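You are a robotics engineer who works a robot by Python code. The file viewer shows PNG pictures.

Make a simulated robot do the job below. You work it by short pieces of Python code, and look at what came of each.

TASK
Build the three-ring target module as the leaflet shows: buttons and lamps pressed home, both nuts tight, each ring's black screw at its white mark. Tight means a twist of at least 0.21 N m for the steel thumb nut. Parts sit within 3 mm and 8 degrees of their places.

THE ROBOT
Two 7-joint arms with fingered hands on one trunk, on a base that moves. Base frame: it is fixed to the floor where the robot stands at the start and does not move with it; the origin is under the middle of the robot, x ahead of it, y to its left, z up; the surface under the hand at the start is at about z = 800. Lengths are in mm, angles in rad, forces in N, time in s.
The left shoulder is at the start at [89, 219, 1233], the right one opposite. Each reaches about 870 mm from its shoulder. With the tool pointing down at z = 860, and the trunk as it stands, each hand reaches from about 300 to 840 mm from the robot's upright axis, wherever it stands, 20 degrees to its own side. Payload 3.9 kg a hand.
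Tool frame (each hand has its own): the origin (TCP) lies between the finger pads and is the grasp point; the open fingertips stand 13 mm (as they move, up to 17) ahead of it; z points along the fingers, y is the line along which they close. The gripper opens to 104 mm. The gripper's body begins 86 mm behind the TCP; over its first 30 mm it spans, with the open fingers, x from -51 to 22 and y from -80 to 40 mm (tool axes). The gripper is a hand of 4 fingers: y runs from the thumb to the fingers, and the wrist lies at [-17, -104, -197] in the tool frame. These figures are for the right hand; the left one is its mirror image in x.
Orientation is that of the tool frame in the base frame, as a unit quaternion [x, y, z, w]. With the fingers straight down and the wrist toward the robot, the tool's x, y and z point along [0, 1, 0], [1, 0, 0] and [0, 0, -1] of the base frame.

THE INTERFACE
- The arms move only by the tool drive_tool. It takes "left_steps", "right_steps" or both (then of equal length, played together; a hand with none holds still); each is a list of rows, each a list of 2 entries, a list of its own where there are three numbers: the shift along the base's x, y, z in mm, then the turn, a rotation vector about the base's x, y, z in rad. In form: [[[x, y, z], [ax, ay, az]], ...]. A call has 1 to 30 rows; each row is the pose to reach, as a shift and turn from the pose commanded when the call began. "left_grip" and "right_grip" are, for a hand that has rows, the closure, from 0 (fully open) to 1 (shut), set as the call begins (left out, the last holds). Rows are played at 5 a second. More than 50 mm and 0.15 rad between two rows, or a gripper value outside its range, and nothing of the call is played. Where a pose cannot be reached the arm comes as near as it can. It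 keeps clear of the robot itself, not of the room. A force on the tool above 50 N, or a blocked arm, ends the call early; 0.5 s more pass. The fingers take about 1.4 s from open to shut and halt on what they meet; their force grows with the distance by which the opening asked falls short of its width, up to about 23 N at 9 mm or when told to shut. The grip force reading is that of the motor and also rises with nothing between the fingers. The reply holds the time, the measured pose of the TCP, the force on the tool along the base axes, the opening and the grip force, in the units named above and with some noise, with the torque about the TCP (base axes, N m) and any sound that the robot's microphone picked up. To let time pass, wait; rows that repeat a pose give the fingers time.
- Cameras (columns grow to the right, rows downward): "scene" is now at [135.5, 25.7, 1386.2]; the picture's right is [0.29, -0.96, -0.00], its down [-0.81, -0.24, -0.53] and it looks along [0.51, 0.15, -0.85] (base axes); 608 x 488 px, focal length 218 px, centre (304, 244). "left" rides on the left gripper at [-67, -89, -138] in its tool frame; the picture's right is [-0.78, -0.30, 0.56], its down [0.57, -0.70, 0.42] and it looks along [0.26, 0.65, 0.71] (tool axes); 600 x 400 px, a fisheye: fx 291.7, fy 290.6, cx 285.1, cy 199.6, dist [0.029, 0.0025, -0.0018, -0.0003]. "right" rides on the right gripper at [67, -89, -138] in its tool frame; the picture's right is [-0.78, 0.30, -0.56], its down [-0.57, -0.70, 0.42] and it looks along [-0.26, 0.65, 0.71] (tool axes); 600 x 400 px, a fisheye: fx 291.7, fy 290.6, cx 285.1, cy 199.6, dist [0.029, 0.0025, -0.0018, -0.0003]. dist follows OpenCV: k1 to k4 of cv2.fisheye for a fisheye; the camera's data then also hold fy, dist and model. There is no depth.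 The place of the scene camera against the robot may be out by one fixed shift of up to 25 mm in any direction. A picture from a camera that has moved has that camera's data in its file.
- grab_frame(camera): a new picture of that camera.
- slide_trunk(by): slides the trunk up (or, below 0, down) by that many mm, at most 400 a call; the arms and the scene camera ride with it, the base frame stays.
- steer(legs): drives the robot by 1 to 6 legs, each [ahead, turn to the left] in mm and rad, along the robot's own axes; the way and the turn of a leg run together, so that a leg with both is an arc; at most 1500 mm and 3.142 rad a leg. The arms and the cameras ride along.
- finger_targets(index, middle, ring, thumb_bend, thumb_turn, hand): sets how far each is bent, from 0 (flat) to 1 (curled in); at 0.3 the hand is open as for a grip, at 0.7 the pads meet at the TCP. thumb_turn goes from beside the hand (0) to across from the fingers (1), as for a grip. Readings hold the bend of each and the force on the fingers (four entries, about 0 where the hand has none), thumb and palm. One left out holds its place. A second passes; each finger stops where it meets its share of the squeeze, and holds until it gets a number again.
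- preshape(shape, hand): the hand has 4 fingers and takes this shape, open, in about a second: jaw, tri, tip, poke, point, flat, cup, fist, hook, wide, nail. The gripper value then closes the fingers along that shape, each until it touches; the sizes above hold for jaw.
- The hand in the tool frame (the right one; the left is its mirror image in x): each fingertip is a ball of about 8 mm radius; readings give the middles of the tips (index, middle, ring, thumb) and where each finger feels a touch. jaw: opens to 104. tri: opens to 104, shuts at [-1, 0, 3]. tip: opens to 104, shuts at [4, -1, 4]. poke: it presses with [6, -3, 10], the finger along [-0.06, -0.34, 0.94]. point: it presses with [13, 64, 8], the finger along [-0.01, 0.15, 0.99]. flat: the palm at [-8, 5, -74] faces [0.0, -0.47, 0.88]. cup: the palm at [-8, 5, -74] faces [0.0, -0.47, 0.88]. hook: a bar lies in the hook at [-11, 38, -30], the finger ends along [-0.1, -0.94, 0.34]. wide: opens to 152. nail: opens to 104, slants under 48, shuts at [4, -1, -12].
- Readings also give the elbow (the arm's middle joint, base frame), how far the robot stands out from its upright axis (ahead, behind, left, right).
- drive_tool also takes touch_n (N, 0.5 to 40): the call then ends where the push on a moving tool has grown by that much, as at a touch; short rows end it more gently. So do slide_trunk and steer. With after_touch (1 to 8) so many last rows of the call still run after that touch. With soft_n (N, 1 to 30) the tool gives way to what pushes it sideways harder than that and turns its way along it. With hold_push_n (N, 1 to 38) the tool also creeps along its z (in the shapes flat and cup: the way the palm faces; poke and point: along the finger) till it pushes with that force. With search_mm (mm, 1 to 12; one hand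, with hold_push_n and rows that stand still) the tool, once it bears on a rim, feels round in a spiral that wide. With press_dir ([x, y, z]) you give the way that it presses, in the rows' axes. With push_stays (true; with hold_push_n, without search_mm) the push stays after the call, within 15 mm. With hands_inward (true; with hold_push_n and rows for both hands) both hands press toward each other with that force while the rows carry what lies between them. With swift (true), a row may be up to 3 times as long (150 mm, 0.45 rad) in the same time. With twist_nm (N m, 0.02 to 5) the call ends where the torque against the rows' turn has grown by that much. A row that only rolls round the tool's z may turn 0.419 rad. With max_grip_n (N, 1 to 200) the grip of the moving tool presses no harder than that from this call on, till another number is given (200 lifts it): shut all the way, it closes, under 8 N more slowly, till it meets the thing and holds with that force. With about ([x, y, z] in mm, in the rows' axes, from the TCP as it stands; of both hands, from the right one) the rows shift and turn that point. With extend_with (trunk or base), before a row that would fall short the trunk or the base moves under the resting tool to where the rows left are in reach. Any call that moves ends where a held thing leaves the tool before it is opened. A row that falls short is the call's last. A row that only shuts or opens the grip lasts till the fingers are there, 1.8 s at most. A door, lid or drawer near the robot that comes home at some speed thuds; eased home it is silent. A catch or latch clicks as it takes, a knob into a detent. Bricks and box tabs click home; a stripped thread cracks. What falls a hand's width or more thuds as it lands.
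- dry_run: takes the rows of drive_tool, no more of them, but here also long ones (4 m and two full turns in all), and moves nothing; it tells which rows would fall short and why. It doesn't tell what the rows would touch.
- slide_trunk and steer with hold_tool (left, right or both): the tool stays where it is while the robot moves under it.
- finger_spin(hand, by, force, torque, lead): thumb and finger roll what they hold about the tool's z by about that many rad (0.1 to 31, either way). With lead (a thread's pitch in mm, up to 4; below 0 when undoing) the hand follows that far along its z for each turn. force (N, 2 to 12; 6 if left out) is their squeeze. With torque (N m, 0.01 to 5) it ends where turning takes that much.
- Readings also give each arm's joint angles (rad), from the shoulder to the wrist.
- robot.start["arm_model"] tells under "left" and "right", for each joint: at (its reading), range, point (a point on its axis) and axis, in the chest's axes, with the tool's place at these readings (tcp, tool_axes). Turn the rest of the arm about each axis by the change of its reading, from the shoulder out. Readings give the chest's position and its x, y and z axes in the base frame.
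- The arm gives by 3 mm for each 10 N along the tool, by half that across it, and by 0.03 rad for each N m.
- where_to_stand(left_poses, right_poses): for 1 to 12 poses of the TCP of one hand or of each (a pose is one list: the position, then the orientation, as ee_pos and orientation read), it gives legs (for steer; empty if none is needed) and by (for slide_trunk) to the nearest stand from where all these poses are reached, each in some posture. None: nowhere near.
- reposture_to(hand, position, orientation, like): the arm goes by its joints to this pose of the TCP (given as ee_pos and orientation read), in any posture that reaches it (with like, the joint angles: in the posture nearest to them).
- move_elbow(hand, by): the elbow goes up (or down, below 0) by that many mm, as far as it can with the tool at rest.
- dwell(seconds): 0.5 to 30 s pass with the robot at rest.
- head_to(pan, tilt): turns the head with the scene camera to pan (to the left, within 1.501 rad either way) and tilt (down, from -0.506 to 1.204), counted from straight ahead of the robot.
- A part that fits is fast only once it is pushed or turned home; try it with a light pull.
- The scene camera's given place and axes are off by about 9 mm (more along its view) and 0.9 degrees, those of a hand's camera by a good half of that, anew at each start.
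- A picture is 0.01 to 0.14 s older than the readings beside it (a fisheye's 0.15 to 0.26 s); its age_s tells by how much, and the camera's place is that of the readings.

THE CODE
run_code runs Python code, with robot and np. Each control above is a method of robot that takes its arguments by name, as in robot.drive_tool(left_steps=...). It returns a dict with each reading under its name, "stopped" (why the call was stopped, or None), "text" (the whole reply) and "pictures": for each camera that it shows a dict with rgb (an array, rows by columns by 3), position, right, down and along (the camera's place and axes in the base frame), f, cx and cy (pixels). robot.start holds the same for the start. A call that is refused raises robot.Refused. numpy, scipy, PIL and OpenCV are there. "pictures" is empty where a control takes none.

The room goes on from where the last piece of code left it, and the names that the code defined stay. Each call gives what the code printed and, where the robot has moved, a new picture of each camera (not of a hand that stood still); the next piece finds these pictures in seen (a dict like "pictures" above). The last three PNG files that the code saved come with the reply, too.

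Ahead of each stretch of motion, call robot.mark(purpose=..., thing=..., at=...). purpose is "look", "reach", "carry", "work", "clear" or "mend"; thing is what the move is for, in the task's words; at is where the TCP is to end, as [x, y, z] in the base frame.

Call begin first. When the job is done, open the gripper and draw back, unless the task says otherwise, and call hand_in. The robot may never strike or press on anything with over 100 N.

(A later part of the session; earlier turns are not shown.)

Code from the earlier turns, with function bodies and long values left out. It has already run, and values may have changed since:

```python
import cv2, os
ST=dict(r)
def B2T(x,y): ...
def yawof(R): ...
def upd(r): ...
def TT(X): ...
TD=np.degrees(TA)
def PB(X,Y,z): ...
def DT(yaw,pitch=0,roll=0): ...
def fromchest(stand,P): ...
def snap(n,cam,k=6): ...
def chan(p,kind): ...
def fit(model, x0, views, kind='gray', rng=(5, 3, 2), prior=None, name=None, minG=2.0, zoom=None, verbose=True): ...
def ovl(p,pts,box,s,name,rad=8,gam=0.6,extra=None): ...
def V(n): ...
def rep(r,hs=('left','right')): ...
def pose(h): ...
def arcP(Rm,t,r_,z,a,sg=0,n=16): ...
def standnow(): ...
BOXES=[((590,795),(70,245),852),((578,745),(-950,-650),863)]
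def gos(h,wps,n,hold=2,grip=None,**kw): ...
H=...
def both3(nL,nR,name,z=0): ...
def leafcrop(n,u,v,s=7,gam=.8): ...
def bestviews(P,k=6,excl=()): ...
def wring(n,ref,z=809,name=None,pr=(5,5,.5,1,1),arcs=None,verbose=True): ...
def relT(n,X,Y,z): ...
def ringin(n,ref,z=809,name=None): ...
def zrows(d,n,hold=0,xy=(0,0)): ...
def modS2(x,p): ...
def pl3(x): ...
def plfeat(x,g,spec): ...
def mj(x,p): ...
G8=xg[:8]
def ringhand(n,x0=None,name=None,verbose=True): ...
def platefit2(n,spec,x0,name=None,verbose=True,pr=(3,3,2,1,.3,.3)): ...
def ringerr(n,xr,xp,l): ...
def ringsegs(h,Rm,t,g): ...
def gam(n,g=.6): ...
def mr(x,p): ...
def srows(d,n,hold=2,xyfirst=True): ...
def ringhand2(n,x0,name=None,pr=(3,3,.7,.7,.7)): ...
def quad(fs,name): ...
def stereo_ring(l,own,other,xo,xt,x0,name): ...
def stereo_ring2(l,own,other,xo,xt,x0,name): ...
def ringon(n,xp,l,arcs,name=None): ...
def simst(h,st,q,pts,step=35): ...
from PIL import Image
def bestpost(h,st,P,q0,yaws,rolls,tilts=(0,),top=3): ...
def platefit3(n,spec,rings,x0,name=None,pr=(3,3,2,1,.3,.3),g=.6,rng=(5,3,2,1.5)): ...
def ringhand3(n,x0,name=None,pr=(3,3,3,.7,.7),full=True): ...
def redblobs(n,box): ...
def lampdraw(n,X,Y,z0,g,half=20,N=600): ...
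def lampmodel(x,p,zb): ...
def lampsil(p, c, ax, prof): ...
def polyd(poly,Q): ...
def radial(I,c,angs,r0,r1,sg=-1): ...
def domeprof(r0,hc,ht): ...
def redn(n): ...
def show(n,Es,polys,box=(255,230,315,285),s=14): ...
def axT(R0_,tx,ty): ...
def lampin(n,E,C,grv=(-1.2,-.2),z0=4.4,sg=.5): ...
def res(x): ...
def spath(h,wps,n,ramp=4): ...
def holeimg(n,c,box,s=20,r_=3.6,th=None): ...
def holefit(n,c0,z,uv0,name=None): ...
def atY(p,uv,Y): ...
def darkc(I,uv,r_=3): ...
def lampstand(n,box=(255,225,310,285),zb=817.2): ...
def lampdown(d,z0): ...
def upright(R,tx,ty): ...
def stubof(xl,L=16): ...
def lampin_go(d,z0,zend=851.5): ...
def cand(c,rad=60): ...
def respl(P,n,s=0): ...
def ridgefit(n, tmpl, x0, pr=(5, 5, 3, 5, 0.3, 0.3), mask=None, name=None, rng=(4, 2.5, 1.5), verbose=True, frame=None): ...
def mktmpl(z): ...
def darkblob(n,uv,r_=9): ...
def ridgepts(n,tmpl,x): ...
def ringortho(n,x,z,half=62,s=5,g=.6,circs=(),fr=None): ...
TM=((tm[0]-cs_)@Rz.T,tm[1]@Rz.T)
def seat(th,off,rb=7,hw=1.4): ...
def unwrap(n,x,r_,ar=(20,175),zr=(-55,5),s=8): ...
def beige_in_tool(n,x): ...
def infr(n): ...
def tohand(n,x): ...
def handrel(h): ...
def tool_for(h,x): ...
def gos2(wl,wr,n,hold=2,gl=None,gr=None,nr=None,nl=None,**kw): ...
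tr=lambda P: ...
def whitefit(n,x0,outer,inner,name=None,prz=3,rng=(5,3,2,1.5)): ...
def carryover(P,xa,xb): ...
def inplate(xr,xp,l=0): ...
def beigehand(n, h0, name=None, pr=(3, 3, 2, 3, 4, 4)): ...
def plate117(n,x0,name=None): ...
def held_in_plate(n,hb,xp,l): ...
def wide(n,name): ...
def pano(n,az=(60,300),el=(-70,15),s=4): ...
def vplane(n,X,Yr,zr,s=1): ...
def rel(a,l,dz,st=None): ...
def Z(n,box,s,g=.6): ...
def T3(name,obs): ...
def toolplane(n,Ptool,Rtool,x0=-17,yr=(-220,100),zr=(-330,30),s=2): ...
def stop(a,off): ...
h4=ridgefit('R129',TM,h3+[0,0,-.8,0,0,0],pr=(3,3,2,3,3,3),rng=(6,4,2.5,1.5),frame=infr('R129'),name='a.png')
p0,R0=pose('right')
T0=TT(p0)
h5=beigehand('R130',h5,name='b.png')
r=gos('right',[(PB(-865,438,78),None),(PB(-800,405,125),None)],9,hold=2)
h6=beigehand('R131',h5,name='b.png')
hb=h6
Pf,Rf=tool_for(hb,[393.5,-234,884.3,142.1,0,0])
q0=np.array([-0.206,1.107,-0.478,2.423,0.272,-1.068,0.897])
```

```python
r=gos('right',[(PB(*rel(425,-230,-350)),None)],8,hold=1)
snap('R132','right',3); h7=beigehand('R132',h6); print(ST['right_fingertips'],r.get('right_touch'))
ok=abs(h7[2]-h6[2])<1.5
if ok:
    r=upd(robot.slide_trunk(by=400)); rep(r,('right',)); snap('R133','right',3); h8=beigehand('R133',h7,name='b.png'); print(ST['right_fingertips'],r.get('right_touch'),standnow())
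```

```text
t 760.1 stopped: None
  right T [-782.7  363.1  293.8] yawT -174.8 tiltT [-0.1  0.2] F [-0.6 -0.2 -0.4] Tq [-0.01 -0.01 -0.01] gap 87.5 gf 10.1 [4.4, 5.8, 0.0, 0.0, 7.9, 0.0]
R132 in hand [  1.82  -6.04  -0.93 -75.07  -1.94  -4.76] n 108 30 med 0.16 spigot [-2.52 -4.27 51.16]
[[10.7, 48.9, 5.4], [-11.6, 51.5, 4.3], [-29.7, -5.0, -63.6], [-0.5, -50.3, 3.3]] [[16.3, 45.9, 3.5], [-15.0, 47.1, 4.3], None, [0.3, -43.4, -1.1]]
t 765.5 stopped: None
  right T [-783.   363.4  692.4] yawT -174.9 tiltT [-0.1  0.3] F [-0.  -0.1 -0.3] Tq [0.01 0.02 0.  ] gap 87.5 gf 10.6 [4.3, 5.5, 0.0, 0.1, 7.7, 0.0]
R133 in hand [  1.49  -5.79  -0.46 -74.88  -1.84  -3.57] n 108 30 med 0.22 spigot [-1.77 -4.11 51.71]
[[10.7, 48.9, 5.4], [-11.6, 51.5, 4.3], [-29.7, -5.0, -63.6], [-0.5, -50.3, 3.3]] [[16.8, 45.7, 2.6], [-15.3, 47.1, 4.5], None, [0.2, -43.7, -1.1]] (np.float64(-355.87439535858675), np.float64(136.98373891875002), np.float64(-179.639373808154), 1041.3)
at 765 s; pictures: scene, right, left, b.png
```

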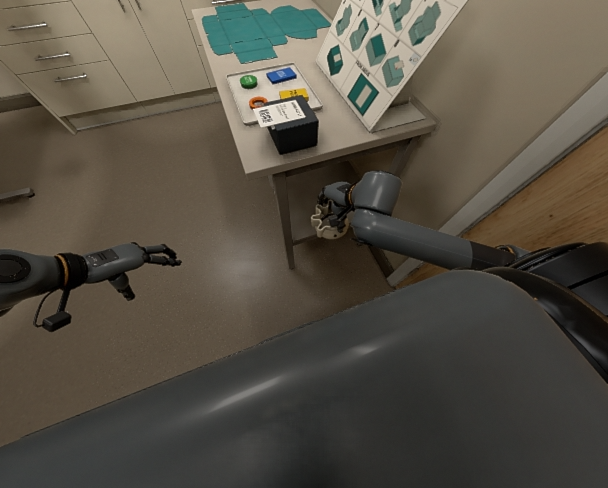

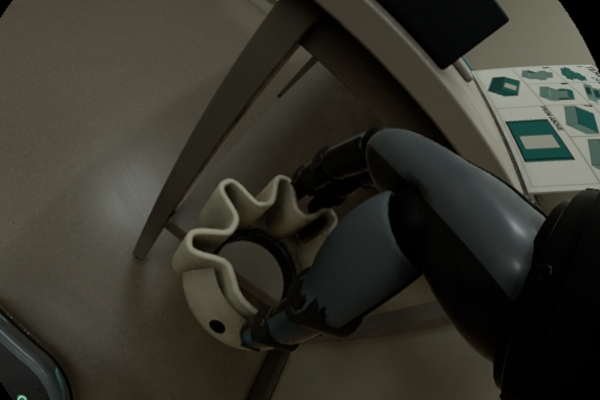

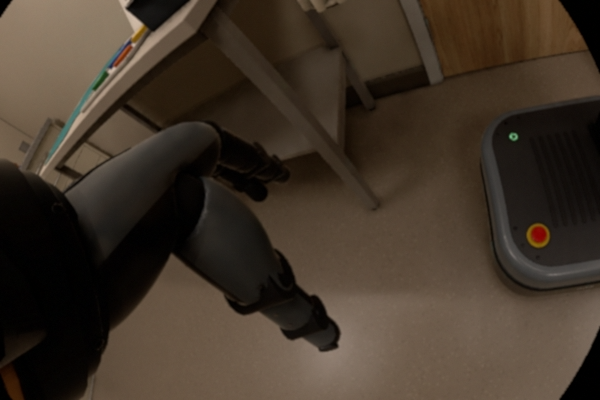

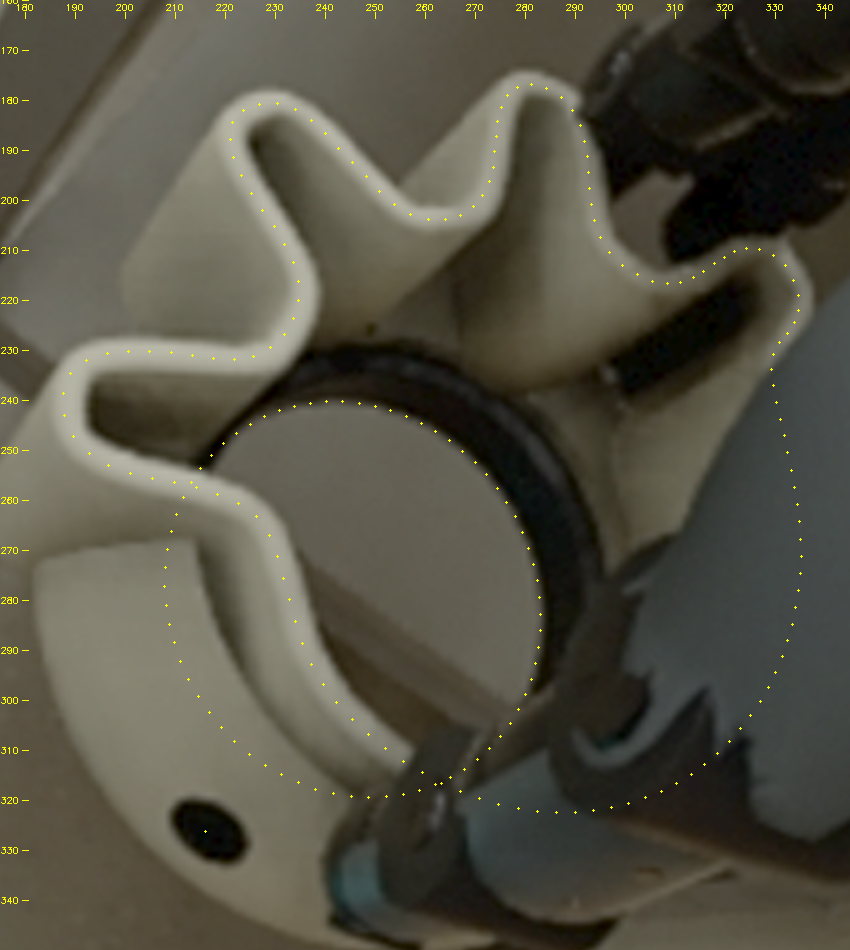

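```python
def reg(na,nb,box):
    A=cv2.GaussianBlur(chan(V(na),'gray').astype(np.float32),(0,0),.7); B=cv2.GaussianBlur(chan(V(nb),'gray').astype(np.float32),(0,0),.7)
    A=np.log(A+3); B=np.log(B+3); A=A-cv2.GaussianBlur(A,(0,0),3); B=B-cv2.GaussianBlur(B,(0,0),3)
    t=A[box[1]:box[3],box[0]:box[2]]; w=B[box[1]-4:box[3]+4,box[0]-4:box[2]+4]; c=cv2.matchTemplate(w,t,cv2.TM_CCOEFF_NORMED); j,i=np.unravel_index(c.argmax(),c.shape)
    if 0<i<8 and 0<j<8:
        dx=.5*(c[j,i-1]-c[j,i+1])/(c[j,i-1]-2*c[j,i]+c[j,i+1]); dy=.5*(c[j-1,i]-c[j+1,i])/(c[j-1,i]-2*c[j,i]+c[j+1,i])
    else: dx=dy=0
    return (round(float(i-4+dx),2),round(float(j-4+dy),2),round(float(c.max()),2))
BX={'screw':(205,316,230,338),'lobe1':(184,226,212,258),'lobe2':(218,175,245,200),'lobe3':(270,170,288,195),'thumb':(238,318,268,348),'shield':(195,262,222,290)}
for nb in ('R130','R132','R133'): print(nb,{k:reg('R131',nb,b) for k,b in BX.items()})
```

```text
R130 {'screw': (-0.46, -0.8, 0.98), 'lobe1': (0.08, -0.41, 0.94), 'lobe2': (0.18, -0.92, 0.94), 'lobe3': (-0.01, -0.59, 0.86), 'thumb': (-0.23, -0.42, 0.88), 'shield': (0.03, -0.38, 0.97)}
R132 {'screw': (0.21, 0.03, 0.99), 'lobe1': (-0.07, 0.06, 0.99), 'lobe2': (-0.2, 0.26, 0.98), 'lobe3': (-0.1, 0.04, 0.98), 'thumb': (0.06, -0.09, 0.99), 'shield': (0.06, -0.01, 0.99)}
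R133 {'screw': (-0.3, -0.1, 0.98), 'lobe1': (0.11, -0.68, 0.94), 'lobe2': (0.96, -0.42, 0.93), 'lobe3': (0.35, -0.09, 0.9), 'thumb': (0.0, -0.06, 0.94), 'shield': (0.16, -0.46, 0.97)}
at 765 s; pictures: none, as the robot has not moved
```

```python
r=upd(robot.slide_trunk(by=300)); rep(r,('right',)); snap('R134','right',3); print({k:reg('R131','R134',b) for k,b in BX.items()},standnow())
if r['stopped'] is None and ST['right_finger_force']>8:
    r=upd(robot.steer(legs=[[0,np.radians(103)],[412,np.radians(76.6)]])); rep(r); print(standnow(),ST['stands out'])
    snap('R135','right'); snap('L99','left'); snap('S36','scene'); print({k:reg('R131','R135',b) for k,b in BX.items()})
    for n,f in (('R135','b.png'),('L99','c.png')): Image.fromarray(cv2.resize(gam(n,.6)['rgb'],None,fx=2,fy=2,interpolation=cv2.INTER_CUBIC)).save(f)
```

```text
t 769.8 stopped: None
  right T [-782.6  362.1  992.8] yawT -174.9 tiltT [-0.1  0.2] F [ 0.4 -0.1 -0.3] Tq [-0.01 -0.01 -0.01] gap 88.6 gf 9.5 [4.5, 5.9, 0.1, 0.0, 7.5, 0.0]
{'screw': (0.84, 0.99, 0.99), 'lobe1': (-0.81, 1.22, 0.92), 'lobe2': (-1.24, 1.49, 0.67), 'lobe3': (-1.22, 0.97, 0.83), 'thumb': (0.23, -0.17, 0.85), 'shield': (-0.1, 1.41, 0.97)} (np.float64(-356.8935321272626), np.float64(137.7908078419115), np.float64(-179.6338695898316), 1340.0)
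t 778.4 stopped: None
  left T [ 344.6  143.4 1010.2] yawT -60.7 tiltT [-0.3 -0.1] F [-1.   1.   0.1] Tq [ 0.03 -0.02  0.04] gap 104.0 gf 0.1 [0.0, 0.0, 0.0, 0.0, 0.1, 0.0]
  right T [ 365.9 -335.2  993.6] yawT 4.2 tiltT [ 0.1 -0.1] F [ 0.3 -0.4 -0.4] Tq [-0.02 -0.02 -0.01] gap 86.3 gf 10.0 [4.7, 6.1, 0.0, 0.0, 7.6, 0.0]
  >> cut short: leg 2
(np.float64(-56.94423333261566), np.float64(-101.65669820607309), np.float64(-0.5680533975285993), 1339.5) [502.0, 243.0, 578.0, 543.0]
{'screw': (2.23, 1.71, 0.97), 'lobe1': (0.08, 1.66, 0.82), 'lobe2': (-0.32, 3.35, 0.77), 'lobe3': (-0.88, 2.53, 0.63), 'thumb': (0.84, 0.29, 0.83), 'shield': (2.0, 4.0, 0.9)}
at 778 s; pictures: scene, right, left, b.png, c.png
```

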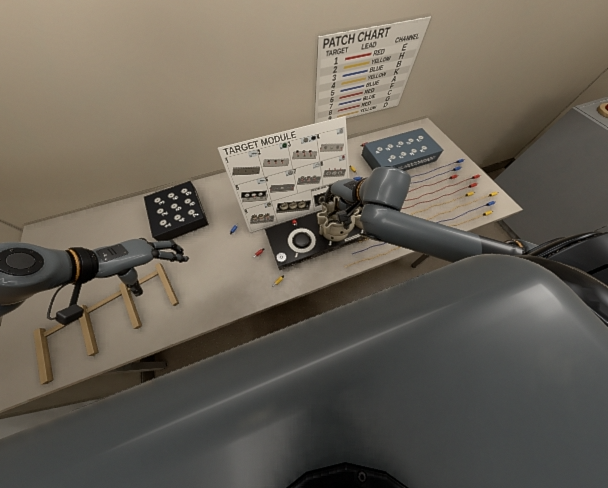

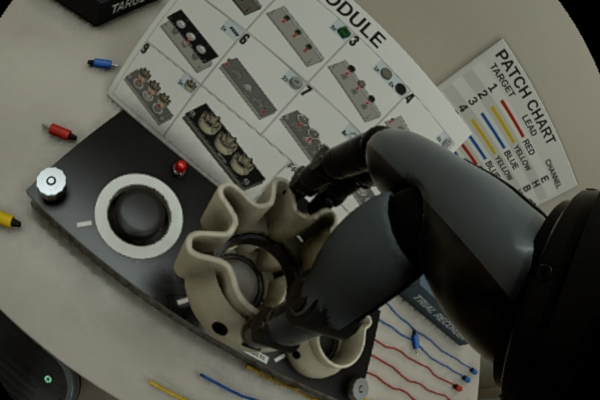

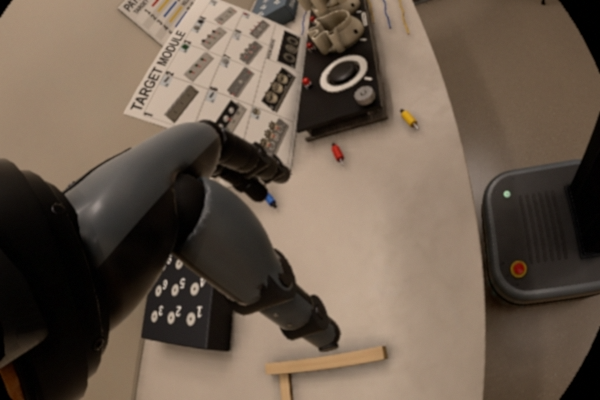

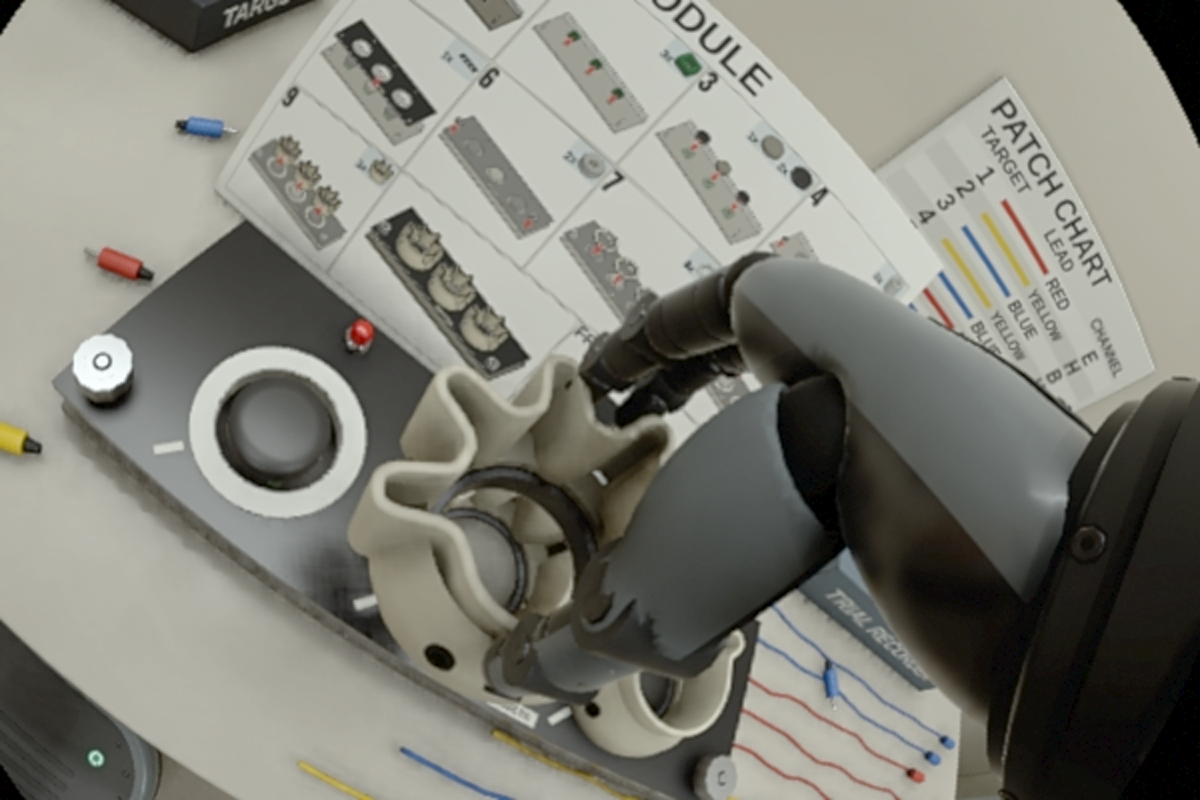

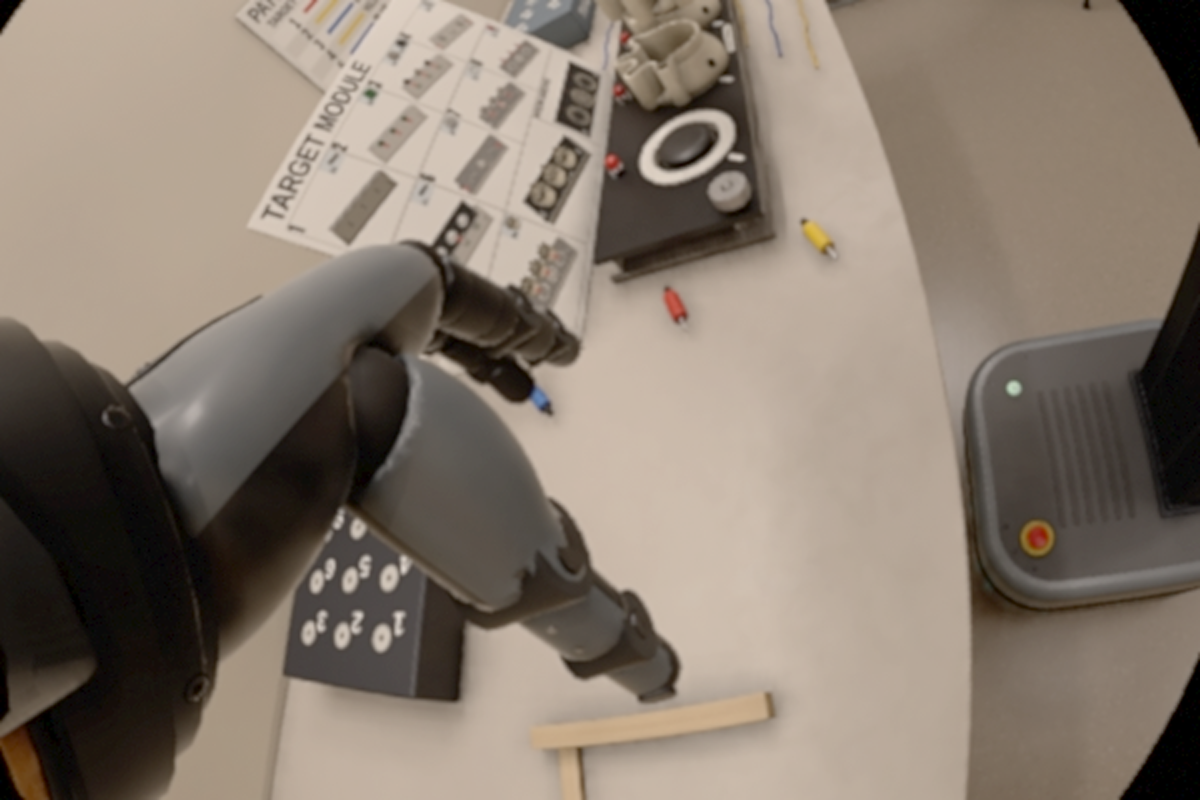

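```python
print(ST['right_fingertips'],r.get('right_touch'))
h9=beigehand('R135',h8,name='a.png')
print(G8)
p=V('R135'); print('white centre',H(p,(139,216),841.6),'mark',H(p,(84,224),838.4),'nut',H(p,(51,180.5),855),'lamp',H(p,(180.5,165.5),858))
```

```text
[[10.7, 48.3, 5.4], [-11.1, 51.5, 3.5], [-29.7, -5.0, -63.6], [-0.4, -50.1, 3.3]] [[14.4, 46.2, 4.9], [-13.6, 47.1, 3.7], None, [0.4, -43.7, 0.0]]
R135 in hand [  0.62  -5.66   0.15 -75.25  -1.02  -6.05] n 90 23 med 0.18 spigot [-4.9  -4.73 52.15]
[ 37.889  58.608 141.054  15.817   4.939 -62.175  91.376  71.615]
white centre [ 390.2 -235.8  841.6] mark [ 346.3 -199.1  838.4] nut [ 350.6 -148.6  855. ] lamp [ 461.  -233.5  858. ]
at 778 s; pictures: a.png
```

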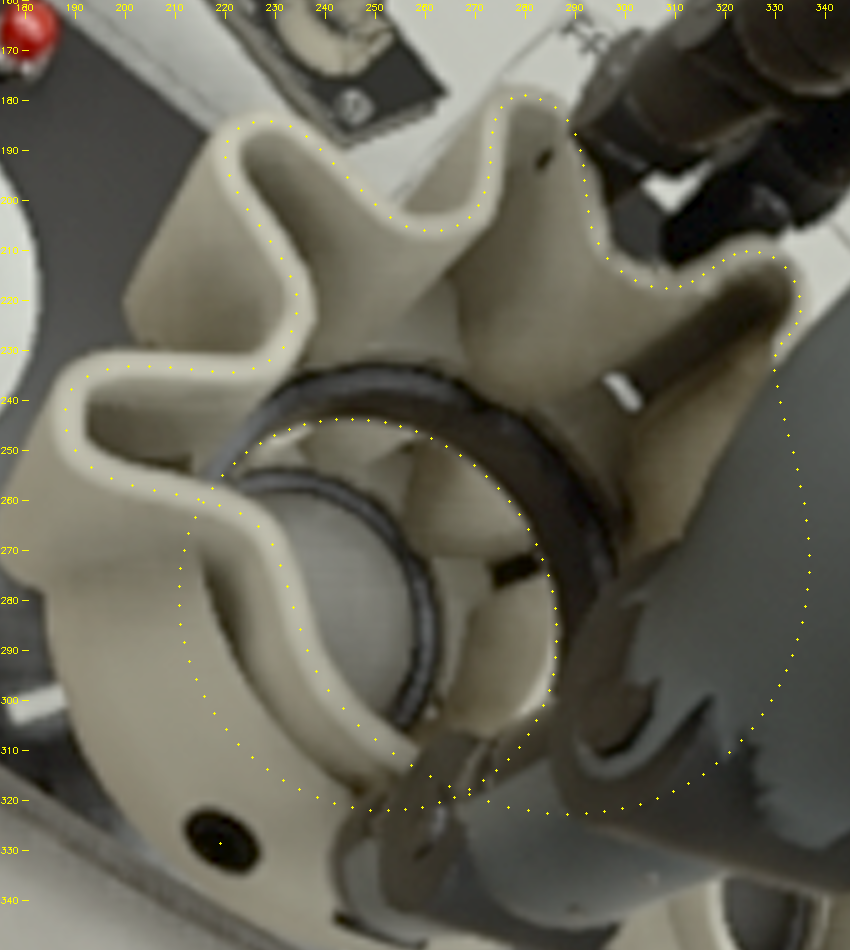

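```python
def plate135(n,x0,spec,arcs,name=None,pr=(5,5,2,1.2,.2,.2),rng=(5,3,2,1.5)):
    def m(x,p):
        Rm,t=pl3(x); out=plfeat(x,G8,spec)
        for r_,a,sg in arcs: out.append(arcP(Rm,t+Rm.apply([0,125,3.2]),r_,0,a,sg,max(6,int((a[1]-a[0])/6))))
        return out
    return fit(m,x0,[gam(n,.7)],'gray',prior=list(pr),rng=rng,minG=2,name=name)
xw=whitefit('R135',[390.2,-235.8,841.6],[(0,360)],[(0,360)],name='a.png')
x5=plate135('R135',[392.6,-360.8,838.4,1.1,0,0],[('m',125),('m',0,0),('m',-125,0),('f',200,-20)],[(47,(0,354),-1),(33.9,(0,354),1)],name='b.png')
Rp,tp=pl3(x5); print(TT(tp+Rp.apply([0,125,3.2])))
```

```text
fit [ 392.78 -234.43  842.15] n [210] med 0.2
fit [ 395.5  -359.31  838.4     1.15   -0.04   -0.48] n [226] med 0.17
[ 393.  -234.3  841.5]
at 778 s; pictures: a.png, b.png
```

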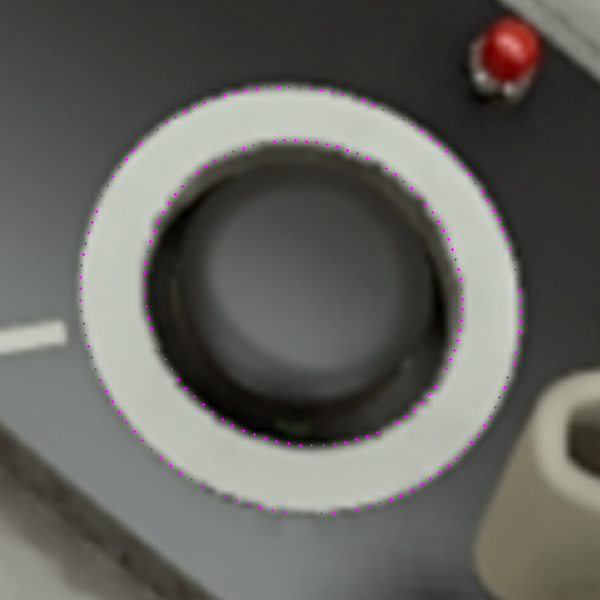

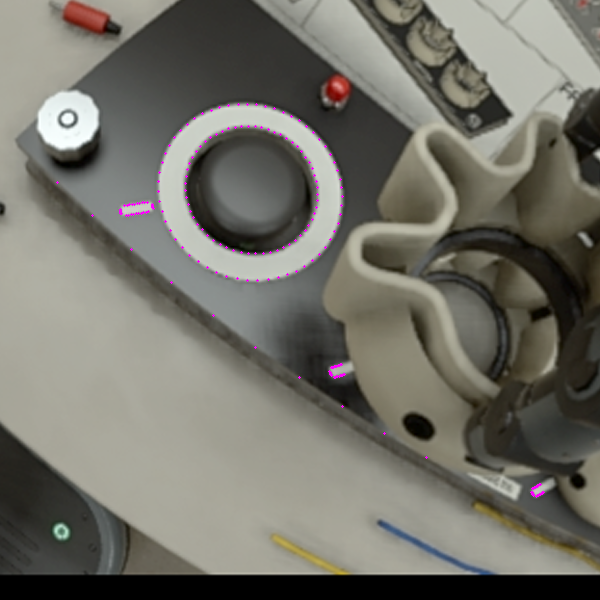

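```python
hb=h9; xp=x5
Ph,Rh_=tool_for(hb,[392.9,-234.3,909,142.2,0,0]); Th=TT(Ph); print(Th,yawof(Rh_)-TD)
robot.mark(purpose='carry',thing='beige ring (left)',at=(Ph+[0,0,-25]).round().tolist())
r=gos('right',[(PB(Th[0]-4,Th[1]-10,Th[2]+50),Rh_),(Ph,Rh_)],13,hold=2); print(ST['right_fingertips'],r.get('right_touch'))
snap('R136','right'); snap('L100','left')
h10=beigehand('R136',hb,name='a.png')
Image.fromarray(cv2.resize(gam('R136',.6)['rgb'],None,fx=2,fy=2,interpolation=cv2.INTER_CUBIC)).save('b.png')
Image.fromarray(Z('L100',(290,0,410,130),8,.6)).save('c.png')
```

```text
[ 397.9 -237.1  909. ] -22.992824109378788
t 781.9 stopped: None
  right T [ 397.3 -236.6  908.5] yawT -22.9 tiltT [1.1 5.9] F [-0.2 -0.7 -0.5] Tq [-0.04  0.02  0.01] gap 86.6 gf 10.2 [4.8, 5.9, 0.1, 0.0, 7.4, 0.0]
[[10.7, 48.3, 5.4], [-11.7, 51.2, 4.9], [-29.7, -5.0, -63.6], [-0.4, -50.1, 3.3]] [[14.7, 45.6, 5.1], [-14.4, 47.2, 3.6], None, [-0.2, -43.1, -0.1]]
R136 in hand [  0.8   -5.95  -0.44 -75.22  -1.09  -6.15] n 100 23 med 0.21 spigot [-4.8  -4.95 51.55]
at 782 s; pictures: scene, right, a.png, b.png, c.png
```

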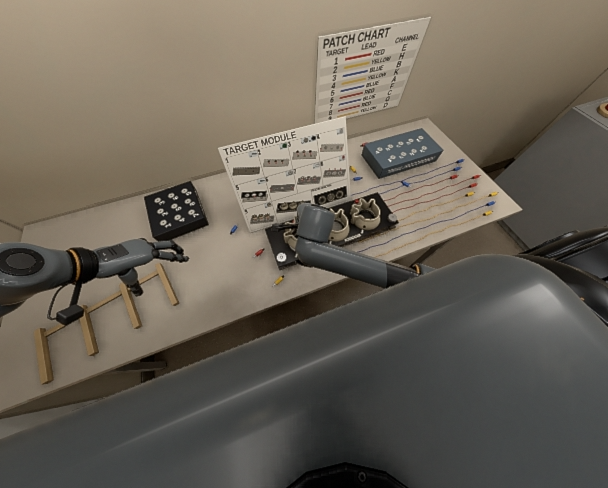

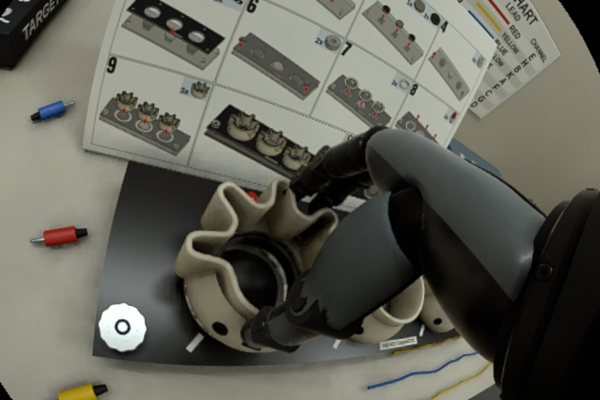

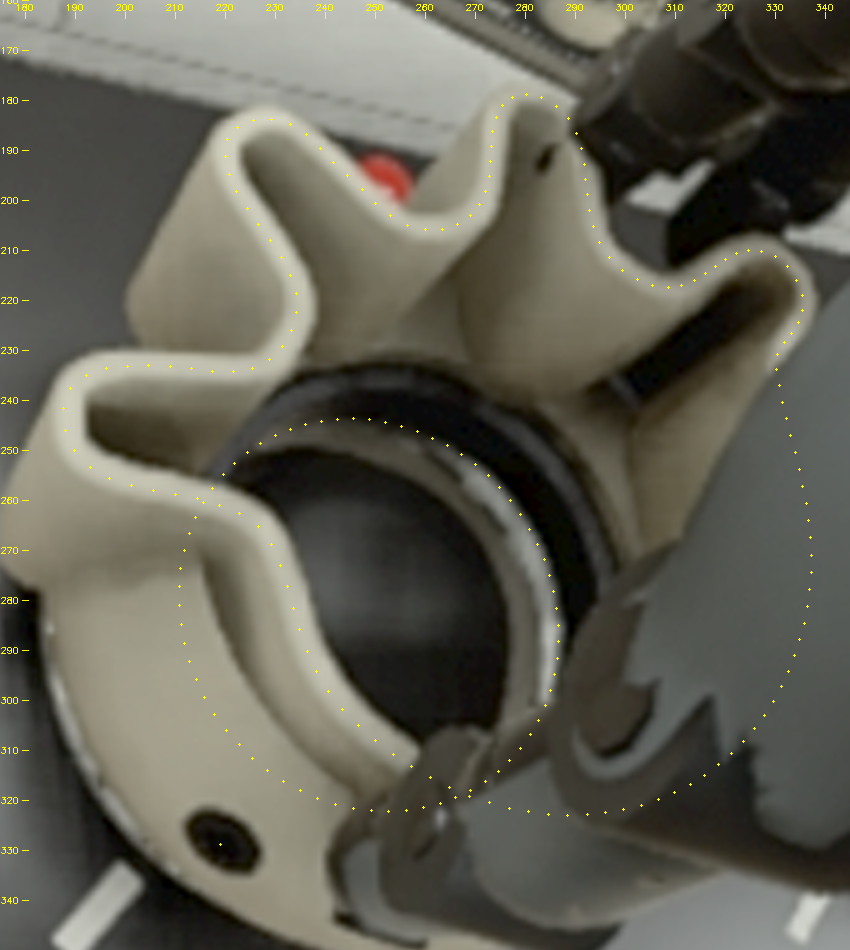

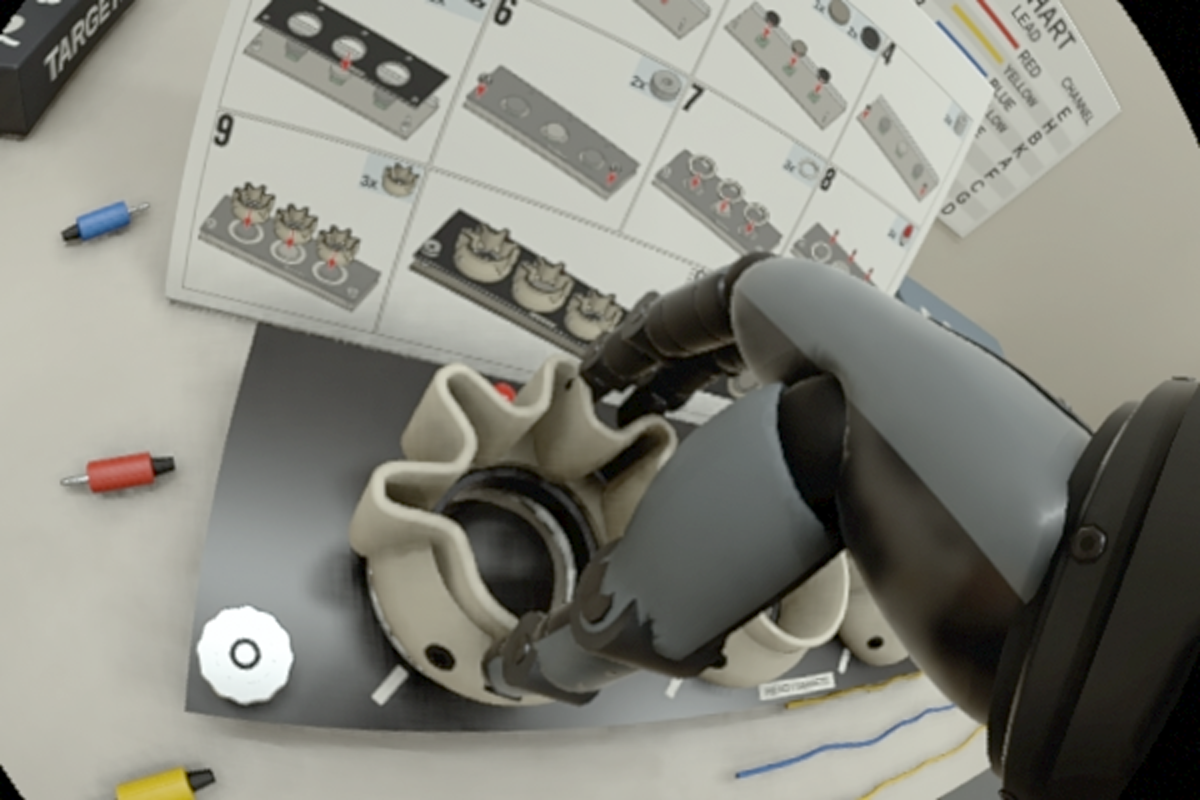

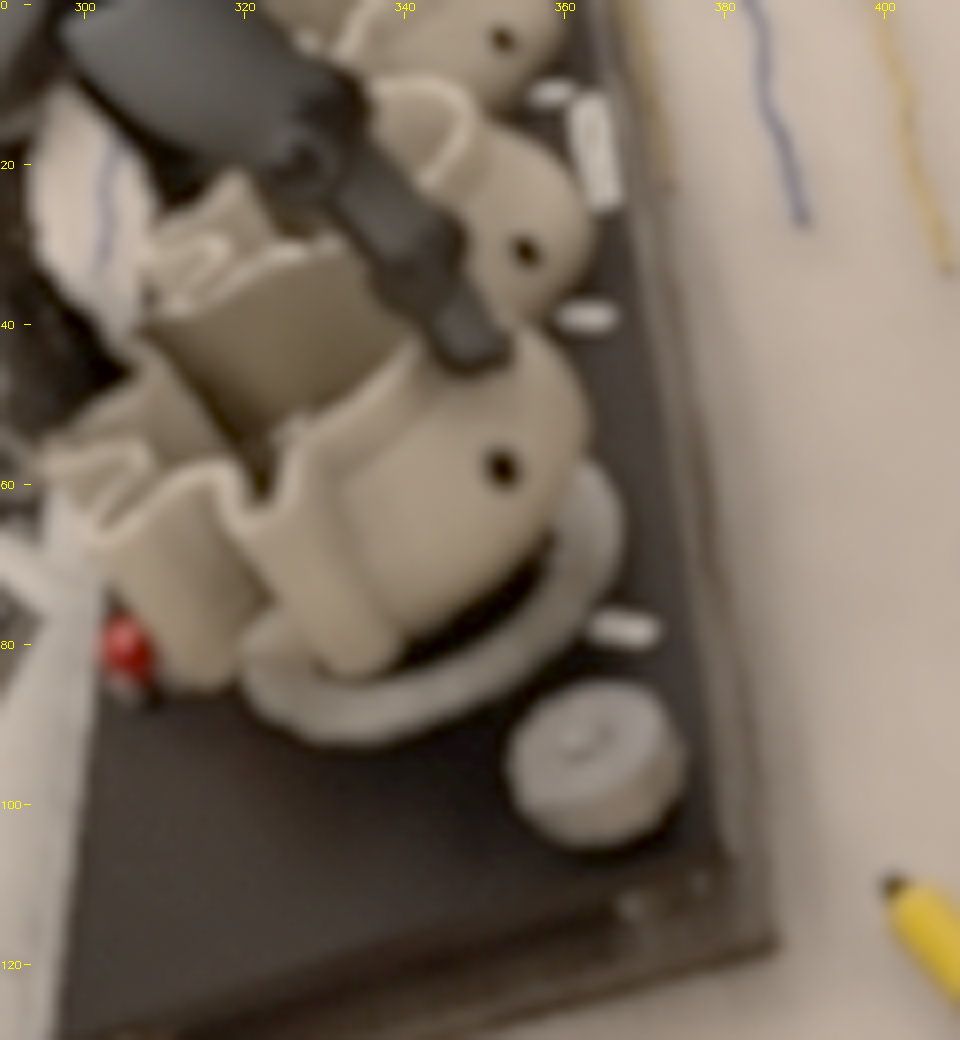

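```python
hb=h10
x6=plate135('R136',xp,[('m',125),('m',0,.2),('m',-125,-.2),('f',215,-20)],[(47,(95,135),-1),(33.9,(-85,-35),1)],name='b.png',pr=(2,2,1.2,.5,.2,.2),rng=(4,2.5,1.5))
held_in_plate('R136',hb,x6,125); held_in_plate('R136',hb,xp,125)
Rp,tp=pl3(x6); p=V('R136'); c=tp+Rp.apply([0,125,3.2])
ovl(p,[],(170,215,310,365),6,'a.png',extra=[arcP(Rp,c,33.9,0,(0,355),0,72)[0],arcP(Rp,c,47,0,(0,355),0,72)[0]])
```

```text
fit [ 395.06 -359.91  837.3     1.11    0.04   -0.56] n [120] med 0.12
rim in plate [-0.3  1.9 71.6] spigot [-1.1  1.6 19.3] screw dir 141.1 tilt [0.8 0.3]
rim in plate [-0.8  1.2 70.7] spigot [-1.5  1.  18.4] screw dir 141.1 tilt [0.7 0.2]
at 782 s; pictures: b.png, a.png
```

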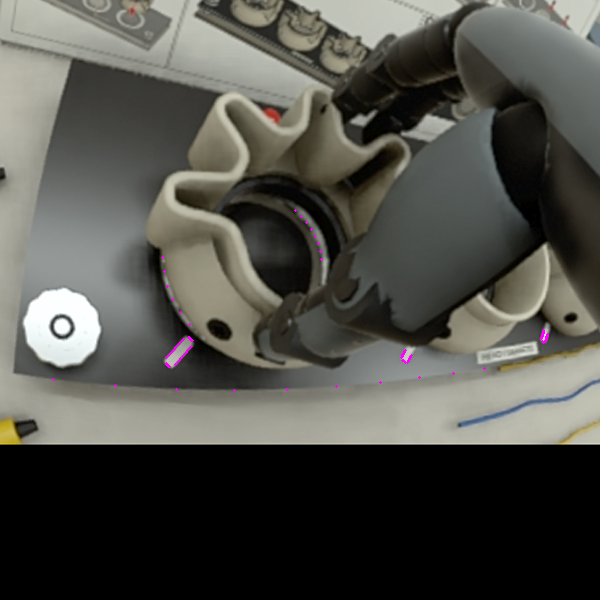

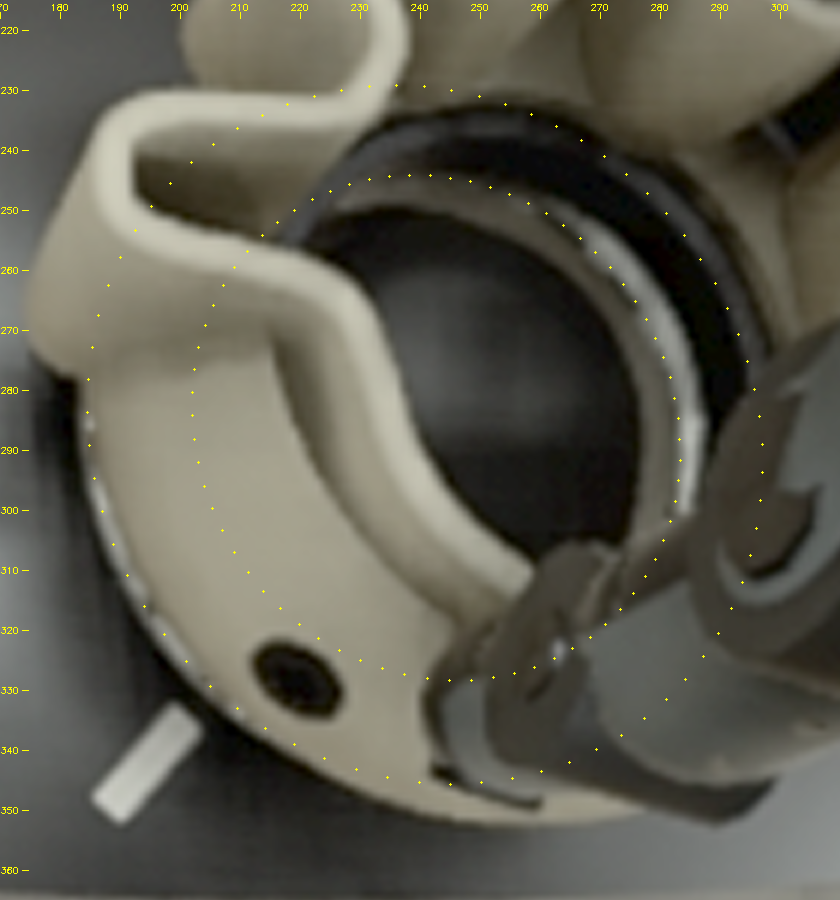

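```python
xp=x6
rows=[[PB(0.7*min(1,k/3),-0.5*min(1,k/3),-z).round(2).tolist(),[0,0,0]] for k,z in enumerate([2,6,10,13,15,17,19,21,23,24.5,26,27,28],1)]
r=upd(robot.drive_tool(right_steps=rows,touch_n=2.4)); rep(r,('right',)); print(ST['right_fingertips'],r.get('right_touch'))
snap('R137','right')
h11=beigehand('R137',hb,name='a.png')
x7=plate135('R137',xp,[('m',125,-.3),('m',0,.2),('m',-125,-.2),('f',215,-20)],[],name='b.png',pr=(2,2,1.2,.5,.2,.2),rng=(4,2.5,1.5))
held_in_plate('R137',h11,x7,125)
```

```text
t 784.9 stopped: stopped in row 13 (right hand): the force on the tool changed by as much as was asked; the commanded pose now lies on the row's line, as far along as the tool got
  right T [ 398.1 -236.9  885.1] yawT -22.9 tiltT [1.3 6. ] F [-1.2 -0.6  1.7] Tq [-0.01 -0.04  0.01] gap 82.8 gf 9.8 [2.5, 3.8, 0.1, 0.0, 6.6, 0.1]
[[11.1, 43.4, 5.1], [-11.1, 49.3, 3.2], [-29.7, -5.0, -63.6], [0.0, -45.2, 3.8]] [[14.4, 42.2, 6.9], [-13.5, 46.5, 3.3], None, [0.1, -43.1, 1.5]]
R137 in hand [  0.61  -4.73   1.2  -75.18  -1.37  -6.35] n 102 0 med 0.2 spigot [-5.17 -3.48 53.17]
fit [ 395.82 -359.72  838.63    1.05    0.01   -0.54] n [100] med 0.09
rim in plate [ 0.8  0.3 45.6] spigot [ 0.2 -0.1 -6.7] screw dir 141.1 tilt [0.6 0.4]
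at 785 s; pictures: scene, right, a.png, b.png
```

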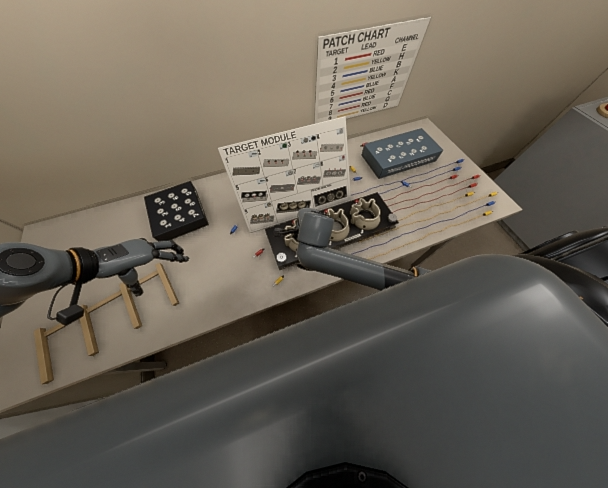

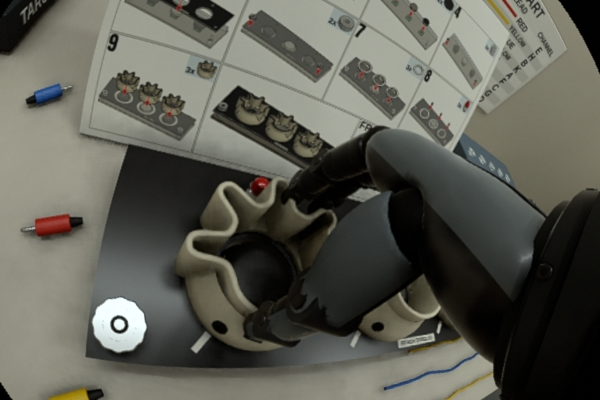

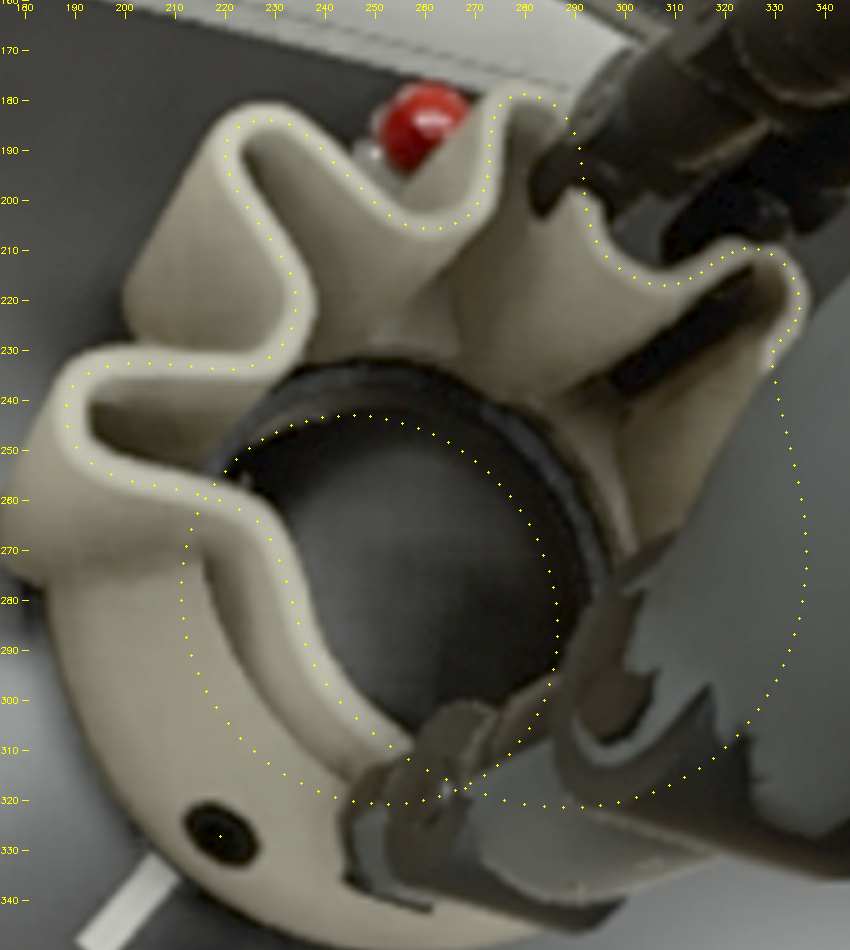

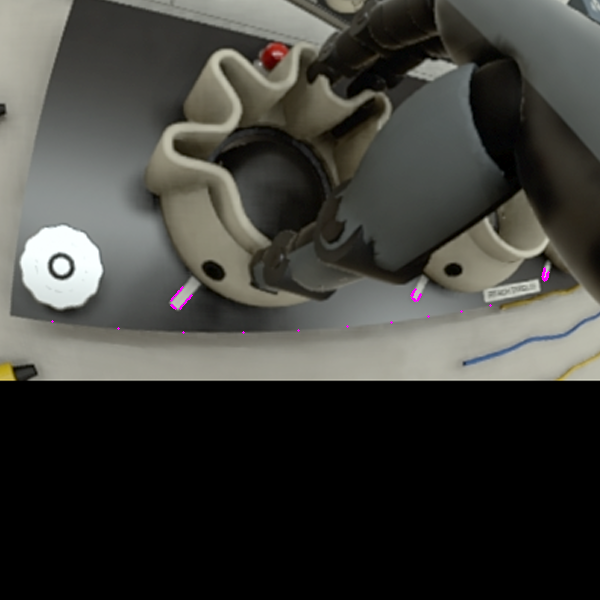

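```python
xp=x7; p0,R0=pose('right'); T0=TT(p0)
robot.mark(purpose='clear',thing='beige ring (left)',at=PB(330,-300,1010).round().tolist())
rows=[[[0,0,0],[0,0,0]]]*4+spath('right',[(PB(T0[0],T0[1],T0[2]+35),R0),(PB(385,-250,965),DT(-15)),(PB(365,-300,1010),DT(0))],12)
rows+=[rows[-1]]*2
d=robot.dry_run(right_steps=rows); print(d['text'][:100]); print(np.array([TT(p0+np.array(w[0])) for w in rows]).round()[3:12])
assert 'every row is in reach' in d['text']
r=upd(robot.drive_tool(right_steps=rows,right_grip=0)); rep(r)
snap('R138','right'); snap('L101','left'); snap('S37','scene')
Image.fromarray(cv2.resize(gam('R138',.65)['rgb'],None,fx=2,fy=2,interpolation=cv2.INTER_CUBIC)).save('a.png')
Image.fromarray(Z('S37',(220,140,440,300),5,.7)).save('b.png')
```

```text
every row is in reach
right fingertips at the last pose, as now bent (base frame): [[473.0, -167.0, 
[[ 398. -237.  885.]
 [ 398. -237.  891.]
 [ 398. -237.  907.]
 [ 398. -237.  925.]
 [ 395. -240.  941.]
 [ 389. -244.  954.]
 [ 385. -250.  966.]
 [ 381. -258.  977.]
 [ 377. -267.  988.]]
t 789.9 stopped: None
  left T [ 344.7  143.6 1010.1] yawT -60.7 tiltT [-0.3 -0.1] F [-0.3  0.6 -0.3] Tq [0.01 0.03 0.02] gap 104.0 gf 0.1 [0.0, 0.0, 0.0, 0.0, 0.0, 0.1]
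  right T [ 365.2 -300.  1008.3] yawT -0.2 tiltT [0.1 0.1] F [-0.1  0.3 -0.3] Tq [-0.03 -0.04  0.  ] gap 101.3 gf 0.1 [0.1, 0.1, 0.1, 0.0, 0.0, 0.0]
at 790 s; pictures: scene, right, a.png, b.png
```

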